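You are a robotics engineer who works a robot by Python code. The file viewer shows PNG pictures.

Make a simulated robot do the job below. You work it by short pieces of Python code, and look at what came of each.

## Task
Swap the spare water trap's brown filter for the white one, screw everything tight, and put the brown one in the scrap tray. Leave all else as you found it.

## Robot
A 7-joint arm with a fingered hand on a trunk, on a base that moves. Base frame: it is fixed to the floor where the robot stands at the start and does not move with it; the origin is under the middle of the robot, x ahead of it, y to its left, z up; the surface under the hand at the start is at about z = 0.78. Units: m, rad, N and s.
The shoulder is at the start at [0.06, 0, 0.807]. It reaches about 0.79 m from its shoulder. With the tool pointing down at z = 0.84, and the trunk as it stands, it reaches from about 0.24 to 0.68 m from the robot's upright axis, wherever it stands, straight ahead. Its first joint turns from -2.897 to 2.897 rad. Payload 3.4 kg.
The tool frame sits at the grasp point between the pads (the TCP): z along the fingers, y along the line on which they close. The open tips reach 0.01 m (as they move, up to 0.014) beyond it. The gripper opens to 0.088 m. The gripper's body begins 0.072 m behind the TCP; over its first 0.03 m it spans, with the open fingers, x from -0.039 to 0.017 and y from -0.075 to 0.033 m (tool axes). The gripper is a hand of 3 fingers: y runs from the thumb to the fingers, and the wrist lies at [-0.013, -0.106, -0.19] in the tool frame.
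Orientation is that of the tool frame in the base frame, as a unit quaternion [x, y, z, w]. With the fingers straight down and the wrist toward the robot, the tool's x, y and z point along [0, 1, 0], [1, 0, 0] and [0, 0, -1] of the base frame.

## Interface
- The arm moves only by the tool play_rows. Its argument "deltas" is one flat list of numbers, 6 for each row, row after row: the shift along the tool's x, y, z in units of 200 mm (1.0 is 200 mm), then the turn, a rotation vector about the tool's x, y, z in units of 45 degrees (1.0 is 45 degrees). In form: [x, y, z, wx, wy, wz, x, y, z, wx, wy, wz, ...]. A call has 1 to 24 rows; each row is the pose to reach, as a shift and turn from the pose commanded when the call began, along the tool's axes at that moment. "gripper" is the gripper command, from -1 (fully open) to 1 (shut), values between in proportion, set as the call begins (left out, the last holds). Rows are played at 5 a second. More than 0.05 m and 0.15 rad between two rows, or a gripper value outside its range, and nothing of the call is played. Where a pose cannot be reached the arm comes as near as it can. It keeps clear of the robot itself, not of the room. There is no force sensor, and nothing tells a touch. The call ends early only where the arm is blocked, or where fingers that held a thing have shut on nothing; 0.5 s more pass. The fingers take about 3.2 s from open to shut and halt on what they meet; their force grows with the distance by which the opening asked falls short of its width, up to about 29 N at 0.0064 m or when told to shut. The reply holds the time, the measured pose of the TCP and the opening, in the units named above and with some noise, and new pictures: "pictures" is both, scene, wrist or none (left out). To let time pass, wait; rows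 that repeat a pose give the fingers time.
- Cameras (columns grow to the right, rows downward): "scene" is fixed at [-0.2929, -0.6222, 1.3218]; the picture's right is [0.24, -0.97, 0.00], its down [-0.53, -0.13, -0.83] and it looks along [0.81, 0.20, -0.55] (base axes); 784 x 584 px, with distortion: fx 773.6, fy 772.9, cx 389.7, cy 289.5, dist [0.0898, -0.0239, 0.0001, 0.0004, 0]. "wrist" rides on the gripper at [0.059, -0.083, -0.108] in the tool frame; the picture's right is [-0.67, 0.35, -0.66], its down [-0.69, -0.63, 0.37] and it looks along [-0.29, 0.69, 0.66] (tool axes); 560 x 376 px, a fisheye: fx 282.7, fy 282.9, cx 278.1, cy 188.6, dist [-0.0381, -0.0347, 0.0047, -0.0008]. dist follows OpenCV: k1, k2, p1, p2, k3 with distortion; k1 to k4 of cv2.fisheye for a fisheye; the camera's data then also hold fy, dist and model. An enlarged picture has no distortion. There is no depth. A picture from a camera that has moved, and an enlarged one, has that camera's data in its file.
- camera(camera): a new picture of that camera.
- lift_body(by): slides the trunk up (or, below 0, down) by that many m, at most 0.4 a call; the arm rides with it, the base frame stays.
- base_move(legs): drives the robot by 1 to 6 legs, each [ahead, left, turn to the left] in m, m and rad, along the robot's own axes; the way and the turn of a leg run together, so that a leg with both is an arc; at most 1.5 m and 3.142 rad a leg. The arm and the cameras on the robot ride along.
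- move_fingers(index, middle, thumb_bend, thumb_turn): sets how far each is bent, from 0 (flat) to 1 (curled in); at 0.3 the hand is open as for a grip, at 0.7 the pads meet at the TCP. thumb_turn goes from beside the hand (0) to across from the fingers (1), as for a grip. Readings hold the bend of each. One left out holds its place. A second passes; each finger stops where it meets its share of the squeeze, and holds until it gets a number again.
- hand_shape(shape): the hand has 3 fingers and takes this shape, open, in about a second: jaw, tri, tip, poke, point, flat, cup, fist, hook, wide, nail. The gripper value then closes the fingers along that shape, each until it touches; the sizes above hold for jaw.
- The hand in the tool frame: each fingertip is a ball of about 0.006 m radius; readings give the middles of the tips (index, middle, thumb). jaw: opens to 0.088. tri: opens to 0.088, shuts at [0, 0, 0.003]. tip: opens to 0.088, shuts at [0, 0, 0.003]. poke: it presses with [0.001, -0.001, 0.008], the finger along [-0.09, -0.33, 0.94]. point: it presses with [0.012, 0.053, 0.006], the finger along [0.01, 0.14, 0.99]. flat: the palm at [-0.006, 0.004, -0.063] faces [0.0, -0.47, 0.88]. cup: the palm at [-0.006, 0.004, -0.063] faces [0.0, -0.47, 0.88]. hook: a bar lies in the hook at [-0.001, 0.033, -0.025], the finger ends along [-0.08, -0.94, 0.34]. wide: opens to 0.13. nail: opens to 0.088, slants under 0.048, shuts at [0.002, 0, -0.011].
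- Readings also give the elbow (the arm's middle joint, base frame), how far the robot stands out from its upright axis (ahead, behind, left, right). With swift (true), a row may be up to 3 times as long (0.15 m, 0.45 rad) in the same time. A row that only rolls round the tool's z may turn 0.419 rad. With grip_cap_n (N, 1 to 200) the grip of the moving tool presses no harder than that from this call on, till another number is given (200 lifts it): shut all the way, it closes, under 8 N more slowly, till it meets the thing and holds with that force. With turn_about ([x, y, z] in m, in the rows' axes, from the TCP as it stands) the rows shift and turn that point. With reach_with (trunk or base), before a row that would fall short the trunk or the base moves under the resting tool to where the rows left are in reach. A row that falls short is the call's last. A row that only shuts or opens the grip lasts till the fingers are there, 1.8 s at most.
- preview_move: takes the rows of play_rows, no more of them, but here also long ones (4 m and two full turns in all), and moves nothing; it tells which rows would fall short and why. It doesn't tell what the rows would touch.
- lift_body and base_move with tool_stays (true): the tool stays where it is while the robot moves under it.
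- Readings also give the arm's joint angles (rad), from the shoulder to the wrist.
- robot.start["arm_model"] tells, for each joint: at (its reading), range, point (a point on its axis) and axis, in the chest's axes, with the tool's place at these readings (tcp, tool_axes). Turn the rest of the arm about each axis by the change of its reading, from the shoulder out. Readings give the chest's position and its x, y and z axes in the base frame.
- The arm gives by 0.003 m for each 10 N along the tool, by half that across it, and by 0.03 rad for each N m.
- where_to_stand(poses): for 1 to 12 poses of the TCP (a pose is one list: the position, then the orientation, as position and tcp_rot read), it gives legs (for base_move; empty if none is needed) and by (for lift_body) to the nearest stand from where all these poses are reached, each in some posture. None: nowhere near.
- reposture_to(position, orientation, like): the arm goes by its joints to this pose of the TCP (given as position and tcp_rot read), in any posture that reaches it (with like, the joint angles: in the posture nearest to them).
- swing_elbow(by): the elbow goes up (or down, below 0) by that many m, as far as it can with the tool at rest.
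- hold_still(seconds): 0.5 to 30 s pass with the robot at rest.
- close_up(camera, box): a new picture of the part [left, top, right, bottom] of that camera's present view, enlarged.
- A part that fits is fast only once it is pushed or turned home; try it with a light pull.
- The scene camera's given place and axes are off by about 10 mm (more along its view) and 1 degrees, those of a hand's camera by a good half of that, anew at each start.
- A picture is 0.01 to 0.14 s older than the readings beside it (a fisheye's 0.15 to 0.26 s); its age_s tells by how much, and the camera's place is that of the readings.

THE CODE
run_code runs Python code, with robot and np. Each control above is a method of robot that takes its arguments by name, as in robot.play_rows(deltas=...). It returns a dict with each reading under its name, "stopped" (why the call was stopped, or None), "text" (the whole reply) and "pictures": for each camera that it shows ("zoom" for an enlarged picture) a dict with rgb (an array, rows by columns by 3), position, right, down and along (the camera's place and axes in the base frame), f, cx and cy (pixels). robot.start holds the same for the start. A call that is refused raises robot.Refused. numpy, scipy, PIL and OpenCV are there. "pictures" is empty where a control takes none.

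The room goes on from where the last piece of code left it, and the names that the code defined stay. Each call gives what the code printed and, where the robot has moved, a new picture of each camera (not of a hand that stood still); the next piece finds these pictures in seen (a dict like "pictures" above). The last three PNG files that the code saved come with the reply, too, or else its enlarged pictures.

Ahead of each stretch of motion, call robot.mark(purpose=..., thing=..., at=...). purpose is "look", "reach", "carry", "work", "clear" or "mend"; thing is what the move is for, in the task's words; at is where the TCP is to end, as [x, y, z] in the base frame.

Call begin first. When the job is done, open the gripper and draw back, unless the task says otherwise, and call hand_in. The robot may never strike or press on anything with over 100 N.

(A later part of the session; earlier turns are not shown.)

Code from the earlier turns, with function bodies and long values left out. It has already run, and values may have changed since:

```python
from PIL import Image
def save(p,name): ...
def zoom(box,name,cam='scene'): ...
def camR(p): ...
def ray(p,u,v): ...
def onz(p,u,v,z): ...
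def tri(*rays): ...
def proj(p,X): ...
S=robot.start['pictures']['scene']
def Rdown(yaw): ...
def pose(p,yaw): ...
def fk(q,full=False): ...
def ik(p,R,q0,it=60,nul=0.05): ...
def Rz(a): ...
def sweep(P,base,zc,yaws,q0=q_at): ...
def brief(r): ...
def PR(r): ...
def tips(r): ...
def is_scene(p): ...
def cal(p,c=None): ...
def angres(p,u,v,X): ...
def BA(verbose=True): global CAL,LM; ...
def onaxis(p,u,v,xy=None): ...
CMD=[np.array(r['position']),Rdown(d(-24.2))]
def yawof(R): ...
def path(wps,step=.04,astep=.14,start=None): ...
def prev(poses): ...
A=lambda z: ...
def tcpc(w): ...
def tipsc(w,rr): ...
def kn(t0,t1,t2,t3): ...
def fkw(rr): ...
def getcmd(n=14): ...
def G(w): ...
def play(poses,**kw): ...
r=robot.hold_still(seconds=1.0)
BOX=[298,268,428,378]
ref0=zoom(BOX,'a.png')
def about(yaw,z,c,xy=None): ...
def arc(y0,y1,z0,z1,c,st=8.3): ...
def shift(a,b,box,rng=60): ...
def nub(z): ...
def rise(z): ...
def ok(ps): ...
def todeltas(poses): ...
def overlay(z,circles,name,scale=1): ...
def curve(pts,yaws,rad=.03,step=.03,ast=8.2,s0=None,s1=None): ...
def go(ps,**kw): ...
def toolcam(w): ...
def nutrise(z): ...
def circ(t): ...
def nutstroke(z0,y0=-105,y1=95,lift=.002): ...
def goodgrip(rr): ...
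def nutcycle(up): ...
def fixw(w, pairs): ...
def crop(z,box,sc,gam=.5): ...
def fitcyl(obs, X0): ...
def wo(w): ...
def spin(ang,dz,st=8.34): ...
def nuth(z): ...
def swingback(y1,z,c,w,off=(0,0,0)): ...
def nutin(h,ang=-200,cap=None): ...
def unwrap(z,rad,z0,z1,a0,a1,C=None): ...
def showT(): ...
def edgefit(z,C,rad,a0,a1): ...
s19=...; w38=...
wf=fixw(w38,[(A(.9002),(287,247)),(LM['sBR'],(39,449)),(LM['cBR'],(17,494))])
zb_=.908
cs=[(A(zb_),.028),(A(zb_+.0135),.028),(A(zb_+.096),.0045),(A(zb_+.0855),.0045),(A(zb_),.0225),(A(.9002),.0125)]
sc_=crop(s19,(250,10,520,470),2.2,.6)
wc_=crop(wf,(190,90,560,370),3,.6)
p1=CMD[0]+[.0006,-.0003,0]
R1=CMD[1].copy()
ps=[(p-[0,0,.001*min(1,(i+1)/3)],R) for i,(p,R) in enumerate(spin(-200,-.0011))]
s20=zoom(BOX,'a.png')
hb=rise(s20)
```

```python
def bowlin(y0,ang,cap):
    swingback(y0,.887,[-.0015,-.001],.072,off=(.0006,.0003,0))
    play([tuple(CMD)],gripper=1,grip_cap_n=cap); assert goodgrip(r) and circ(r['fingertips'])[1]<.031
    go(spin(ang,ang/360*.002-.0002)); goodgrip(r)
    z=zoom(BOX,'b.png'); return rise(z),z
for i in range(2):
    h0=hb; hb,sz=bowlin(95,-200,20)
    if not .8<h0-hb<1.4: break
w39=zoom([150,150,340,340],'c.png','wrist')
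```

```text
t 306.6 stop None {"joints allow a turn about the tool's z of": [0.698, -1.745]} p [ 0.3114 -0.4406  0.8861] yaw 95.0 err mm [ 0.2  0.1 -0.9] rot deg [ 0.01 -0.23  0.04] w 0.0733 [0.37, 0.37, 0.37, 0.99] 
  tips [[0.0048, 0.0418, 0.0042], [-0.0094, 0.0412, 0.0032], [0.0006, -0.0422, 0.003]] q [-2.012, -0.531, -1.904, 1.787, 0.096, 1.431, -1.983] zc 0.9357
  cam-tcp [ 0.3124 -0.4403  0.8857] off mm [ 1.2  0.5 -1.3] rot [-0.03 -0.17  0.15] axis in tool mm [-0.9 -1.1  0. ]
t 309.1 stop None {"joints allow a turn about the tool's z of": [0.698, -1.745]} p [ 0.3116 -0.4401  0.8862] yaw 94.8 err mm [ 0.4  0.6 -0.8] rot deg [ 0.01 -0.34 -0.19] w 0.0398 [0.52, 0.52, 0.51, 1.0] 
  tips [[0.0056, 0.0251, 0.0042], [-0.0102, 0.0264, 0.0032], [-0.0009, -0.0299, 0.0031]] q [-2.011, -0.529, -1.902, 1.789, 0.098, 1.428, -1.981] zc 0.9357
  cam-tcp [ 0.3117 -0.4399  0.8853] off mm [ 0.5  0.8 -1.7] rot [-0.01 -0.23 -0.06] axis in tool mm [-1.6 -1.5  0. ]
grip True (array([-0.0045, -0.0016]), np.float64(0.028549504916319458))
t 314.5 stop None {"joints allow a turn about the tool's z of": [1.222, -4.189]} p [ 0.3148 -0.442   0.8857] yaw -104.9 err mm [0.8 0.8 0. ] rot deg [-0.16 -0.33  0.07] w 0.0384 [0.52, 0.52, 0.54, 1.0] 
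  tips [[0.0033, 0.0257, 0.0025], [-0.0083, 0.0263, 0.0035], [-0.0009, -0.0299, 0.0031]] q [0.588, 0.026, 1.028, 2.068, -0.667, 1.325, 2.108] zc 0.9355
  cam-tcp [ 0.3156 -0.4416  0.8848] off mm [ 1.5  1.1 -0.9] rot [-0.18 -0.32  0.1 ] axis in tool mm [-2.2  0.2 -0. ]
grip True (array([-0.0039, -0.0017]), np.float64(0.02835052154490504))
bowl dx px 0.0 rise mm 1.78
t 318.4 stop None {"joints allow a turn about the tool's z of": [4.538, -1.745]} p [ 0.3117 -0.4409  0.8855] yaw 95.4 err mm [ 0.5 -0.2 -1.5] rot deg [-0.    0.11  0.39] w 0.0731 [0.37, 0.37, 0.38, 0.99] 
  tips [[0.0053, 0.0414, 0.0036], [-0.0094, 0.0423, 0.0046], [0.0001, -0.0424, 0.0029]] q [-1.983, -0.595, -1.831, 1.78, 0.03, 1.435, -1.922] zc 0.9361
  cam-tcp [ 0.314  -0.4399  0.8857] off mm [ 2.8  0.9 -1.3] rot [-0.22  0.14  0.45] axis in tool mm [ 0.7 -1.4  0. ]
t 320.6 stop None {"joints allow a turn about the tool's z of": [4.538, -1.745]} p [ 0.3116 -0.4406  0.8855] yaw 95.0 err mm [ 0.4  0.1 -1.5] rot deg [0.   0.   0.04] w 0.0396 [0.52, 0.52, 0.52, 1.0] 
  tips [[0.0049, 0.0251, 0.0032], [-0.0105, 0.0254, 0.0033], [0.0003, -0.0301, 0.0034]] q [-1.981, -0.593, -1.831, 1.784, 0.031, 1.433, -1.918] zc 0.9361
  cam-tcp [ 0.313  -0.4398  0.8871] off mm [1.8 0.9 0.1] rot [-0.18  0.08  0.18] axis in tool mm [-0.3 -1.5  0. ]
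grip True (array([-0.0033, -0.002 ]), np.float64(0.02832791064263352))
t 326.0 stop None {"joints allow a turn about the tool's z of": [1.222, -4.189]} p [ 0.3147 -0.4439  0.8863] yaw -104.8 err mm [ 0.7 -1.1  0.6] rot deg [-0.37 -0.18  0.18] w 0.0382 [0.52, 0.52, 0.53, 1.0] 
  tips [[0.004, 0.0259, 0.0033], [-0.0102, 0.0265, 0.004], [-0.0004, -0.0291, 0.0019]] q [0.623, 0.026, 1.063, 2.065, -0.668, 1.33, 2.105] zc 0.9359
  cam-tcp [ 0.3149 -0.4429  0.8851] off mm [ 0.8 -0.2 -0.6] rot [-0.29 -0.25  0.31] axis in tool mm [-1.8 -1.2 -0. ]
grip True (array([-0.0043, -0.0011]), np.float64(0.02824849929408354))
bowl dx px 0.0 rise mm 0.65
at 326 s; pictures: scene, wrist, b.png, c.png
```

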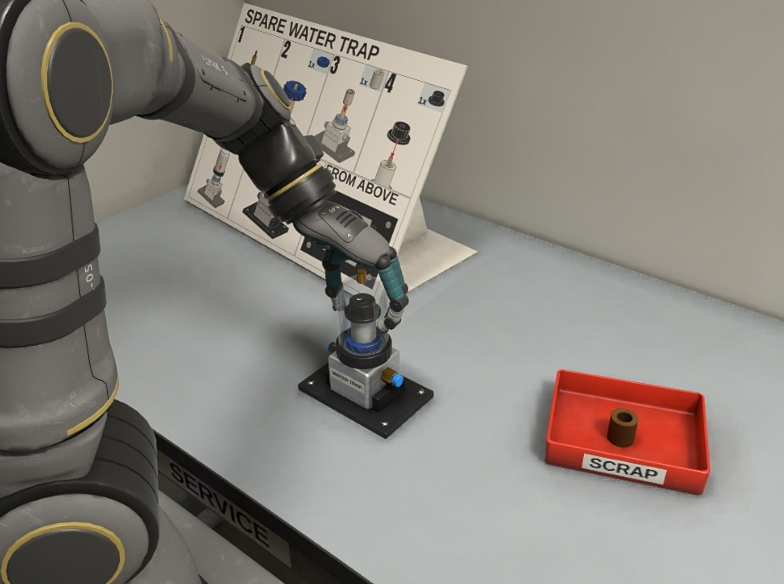

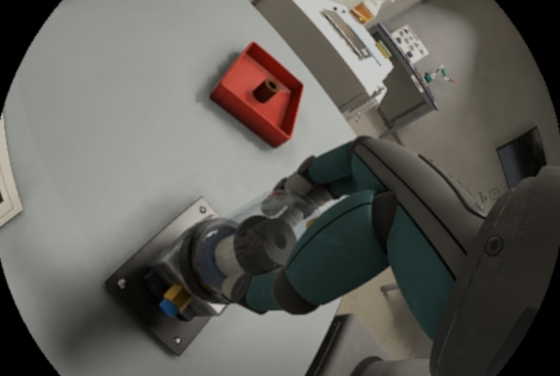

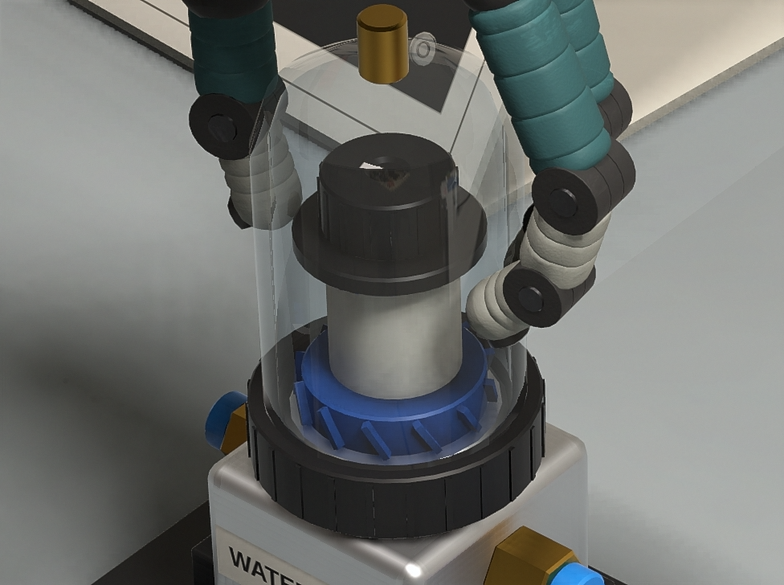

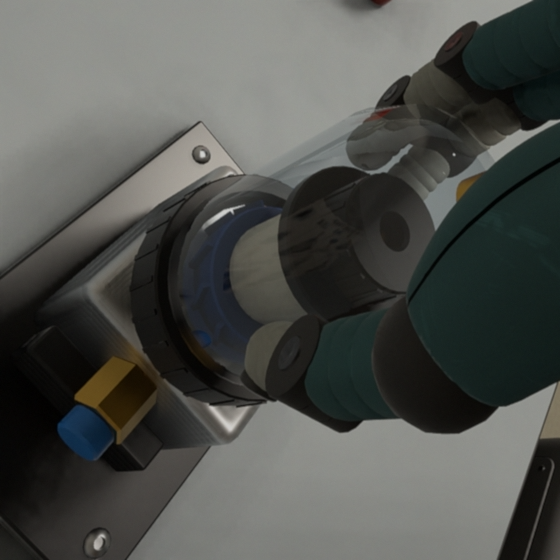

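```python
TB=[ref0,sz]
hb,sz=bowlin(70,-132,200); TB.append(sz)
def showB(): Image.fromarray(np.vstack([unwrap(s,.0283,.834,.85,130,260) for s in TB])).resize((1040,120*len(TB))).save('a.png')
showB()
for z in TB: print([round(edgefit(z,A(.8362),.028,a0,a1),2) for a0,a1 in [(150,180),(180,210),(210,240)]])
```

```text
t 329.7 stop None {"joints allow a turn about the tool's z of": [4.189, -2.094]} p [ 0.3125 -0.4393  0.8879] yaw 70.2 err mm [0.8 0.8 0.9] rot deg [-0.06 -0.34  0.19] w 0.0726 [0.37, 0.37, 0.37, 0.98] 
  tips [[0.0048, 0.0422, 0.0039], [-0.0096, 0.042, 0.0027], [-0.0002, -0.0432, 0.003]] q [-1.723, -0.37, -1.756, 1.958, 0.298, 1.203, -1.805] zc 0.936
  cam-tcp [ 0.3121 -0.4402  0.8894] off mm [ 0.4 -0.1  2.4] rot [-0.25 -0.17  0.33] axis in tool mm [-1.6 -0.6  0. ]
t 331.9 stop None {"joints allow a turn about the tool's z of": [4.189, -2.094]} p [ 0.3121 -0.4394  0.8878] yaw 70.1 err mm [0.4 0.7 0.8] rot deg [-0.27 -0.19  0.08] w 0.0357 [0.52, 0.52, 0.55, 1.0] 
  tips [[0.0058, 0.0251, 0.0037], [-0.0089, 0.0266, 0.0031], [0.0007, -0.0294, 0.0029]] q [-1.719, -0.37, -1.752, 1.96, 0.298, 1.201, -1.803] zc 0.936
  cam-tcp [ 0.3125 -0.4387  0.8864] off mm [ 0.7  1.4 -0.6] rot [-0.23 -0.23  0.18] axis in tool mm [-1.8 -2.1  0. ]
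grip True (array([-0.0043, -0.0014]), np.float64(0.02840944757707085))
t 335.7 stop None {"joints allow a turn about the tool's z of": [1.92, -3.491]} p [ 0.3188 -0.4399  0.8865] yaw -60.9 err mm [4.3 1.7 0.4] rot deg [-0.45 -0.58  1.07] w 0.0347 [0.53, 0.51, 0.6, 1.0] 
  tips [[0.0058, 0.0251, 0.0037], [-0.0093, 0.0264, 0.003], [-0.006, -0.0293, 0.002]] q [0.426, -0.37, 0.695, 2.354, -0.431, 0.698, 1.206] zc 0.9355
  cam-tcp [ 0.3184 -0.438   0.8857] off mm [ 3.9  3.6 -0.4] rot [-0.35 -0.56  1.26] axis in tool mm [-6.   0.5 -0. ]
grip True (array([-0.0041, -0.0012]), np.float64(0.028127946950146688))
bowl dx px 1.0 rise mm -0.03
[np.float64(-0.31), np.float64(-0.56), np.float64(-1.19)]
[np.float64(-3.06), np.float64(1.19), np.float64(-4.12)]
[np.float64(-0.24), np.float64(-0.53), np.float64(-1.06)]
at 336 s; pictures: scene, wrist, b.png, a.png
```

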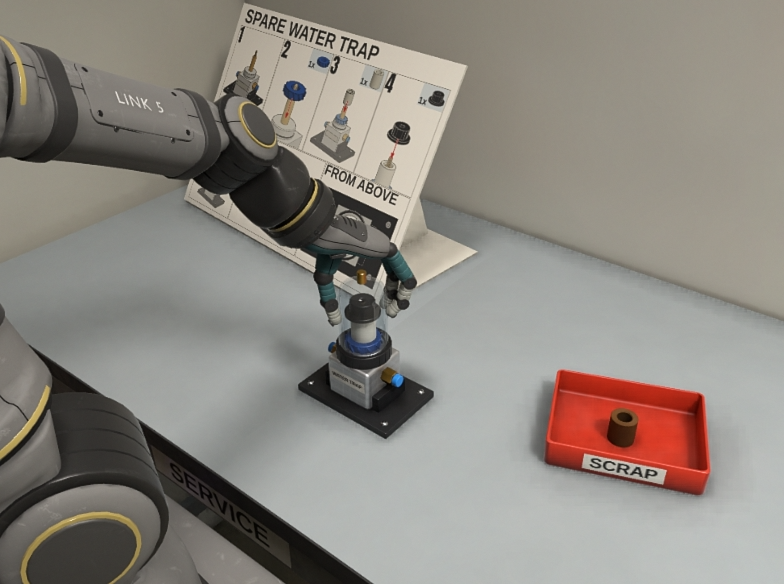

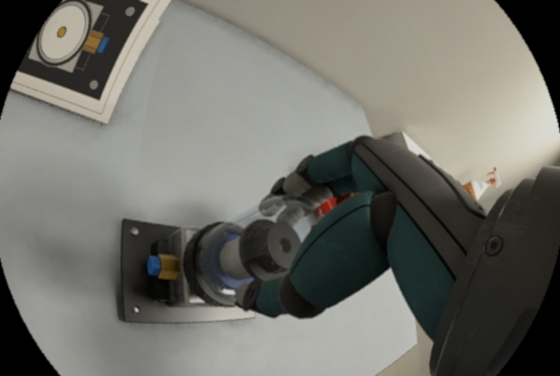

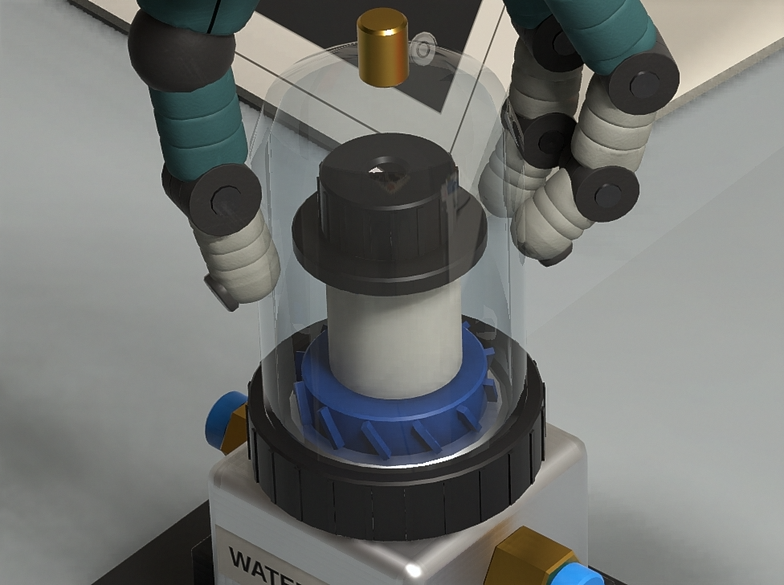

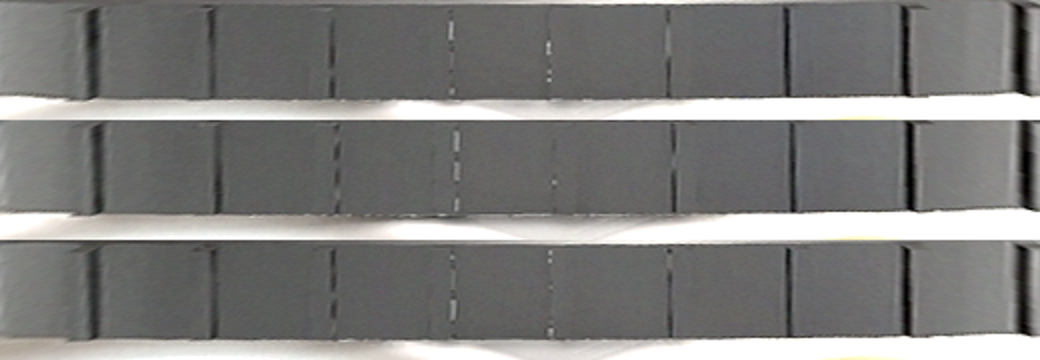

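```python
robot.mark(purpose='clear',thing="the water trap",at=[.275,-.40,1.02])
play([tuple(CMD)],gripper=-1)
p0=CMD[0].copy()
go(curve([[p0[0],p0[1],.99],[.275,-.40,1.02]],[-62,-62],rad=.025,step=.035,s0=.015))
zfin=zoom(BOX,'b.png'); TB.append(zfin); rise(zfin); showB()
print([round(edgefit(zfin,A(.8362),.028,a0,a1),2) for a0,a1 in [(150,180),(180,210),(210,240)]])
print([round(edgefit(zfin,A(.8852),.0178,a0,a1),2) for a0,a1 in [(130,148),(160,190),(190,225),(243,260)]])
Sf=robot.camera(camera='scene')['pictures']['scene']
print('tray',shift(S,Sf,(545,445,712,495),10),'plate',shift(S,Sf,(295,370,440,440),10),'board',shift(S,Sf,(400,200,480,290),10))
zoom([540,350,720,500],'c.png');
```

```text
t 337.4 stop None {"joints allow a turn about the tool's z of": [1.92, -3.491]} p [ 0.3153 -0.44    0.8864] yaw -61.8 err mm [0.8 1.6 0.3] rot deg [-0.28 -0.31  0.24] w 0.0865 [0.32, 0.3, 0.28, 0.97] 
  tips [[0.0052, 0.0475, 0.0035], [-0.0098, 0.0502, 0.0039], [0.0002, -0.0511, 0.0012]] q [0.428, -0.372, 0.696, 2.354, -0.429, 0.712, 1.213] zc 0.9361
  cam-tcp [ 0.3158 -0.4389  0.8859] off mm [ 1.2  2.7 -0.2] rot [-0.2  -0.34  0.3 ] axis in tool mm [-3.2  1.  -0. ]
t 340.2 stop None {"joints allow a turn about the tool's z of": [1.222, 0.0]} p [ 0.2771 -0.3983  1.0196] yaw -62.0 err mm [ 2.1  1.7 -0.4] rot deg [-0.19 -0.17  0.02] w 0.0871 [0.32, 0.3, 0.3, 0.97] 
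  tips [[0.0052, 0.046, 0.0026], [-0.0098, 0.0502, 0.0039], [0.0008, -0.0509, 0.0011]] q [-0.003, -0.564, 0.356, 2.096, -0.37, 1.232, 1.066] zc 0.9361
  cam-tcp [ 0.2758 -0.3967  1.0209] off mm [0.8 3.3 0.9] rot [-0.04  0.   -0.1 ] axis in tool mm [12.4 57.   0. ]
bowl dx px 0.5 rise mm 0.00
[np.float64(-0.26), np.float64(-0.58), np.float64(-1.14)]
[np.float64(2.87), np.float64(2.12), np.float64(1.69), np.float64(0.97)]
tray (-0.0, 0.07, 0.99) plate (-0.15, 0.04, 0.99) board (0.02, 0.01, 1.0)
at 340 s; pictures: scene, wrist, b.png, a.png, c.png
```

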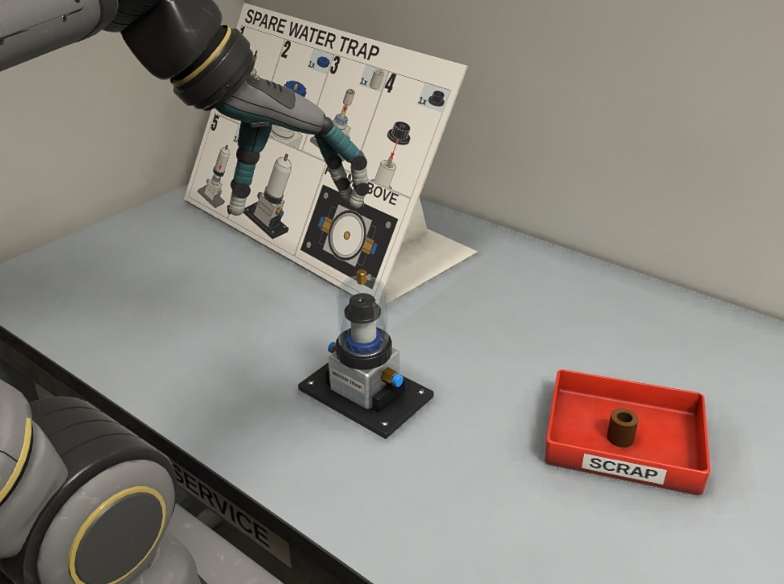

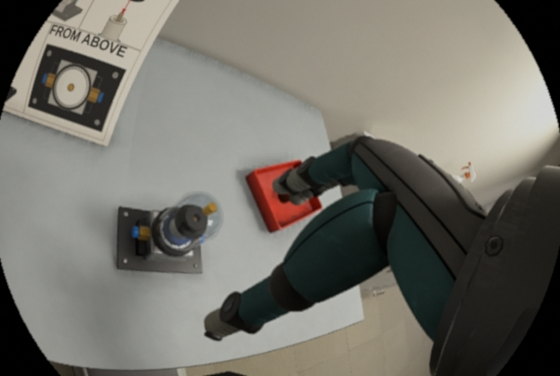

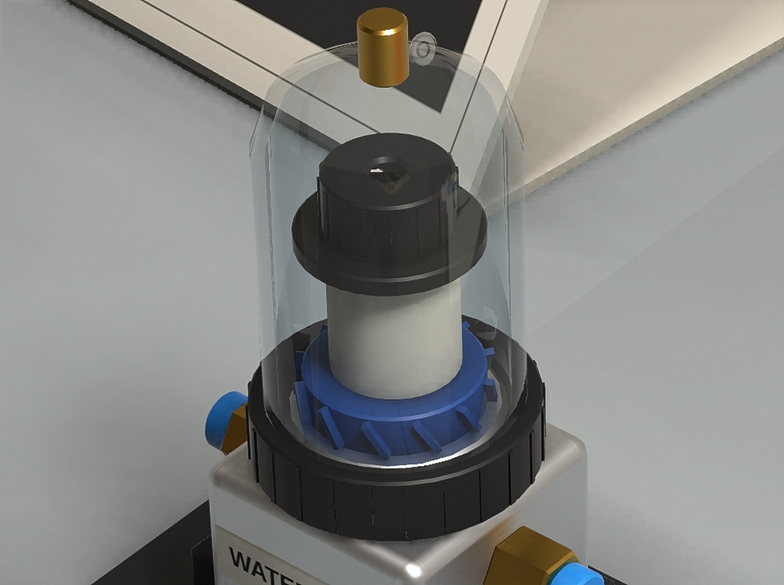

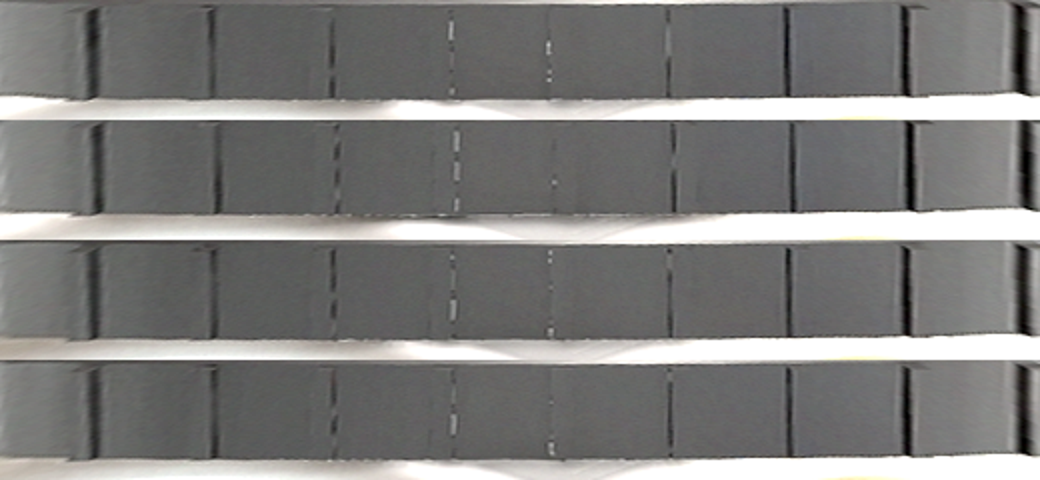

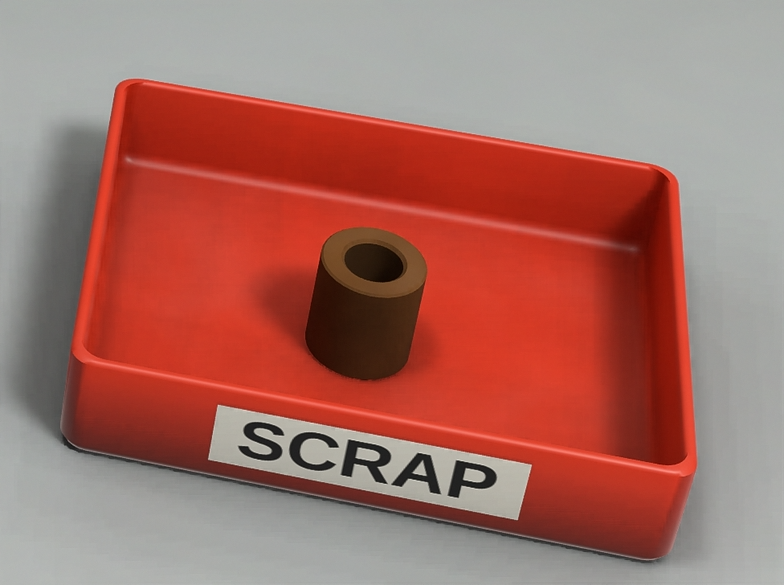

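Request:
hand_in()

```text
Handed in.
```

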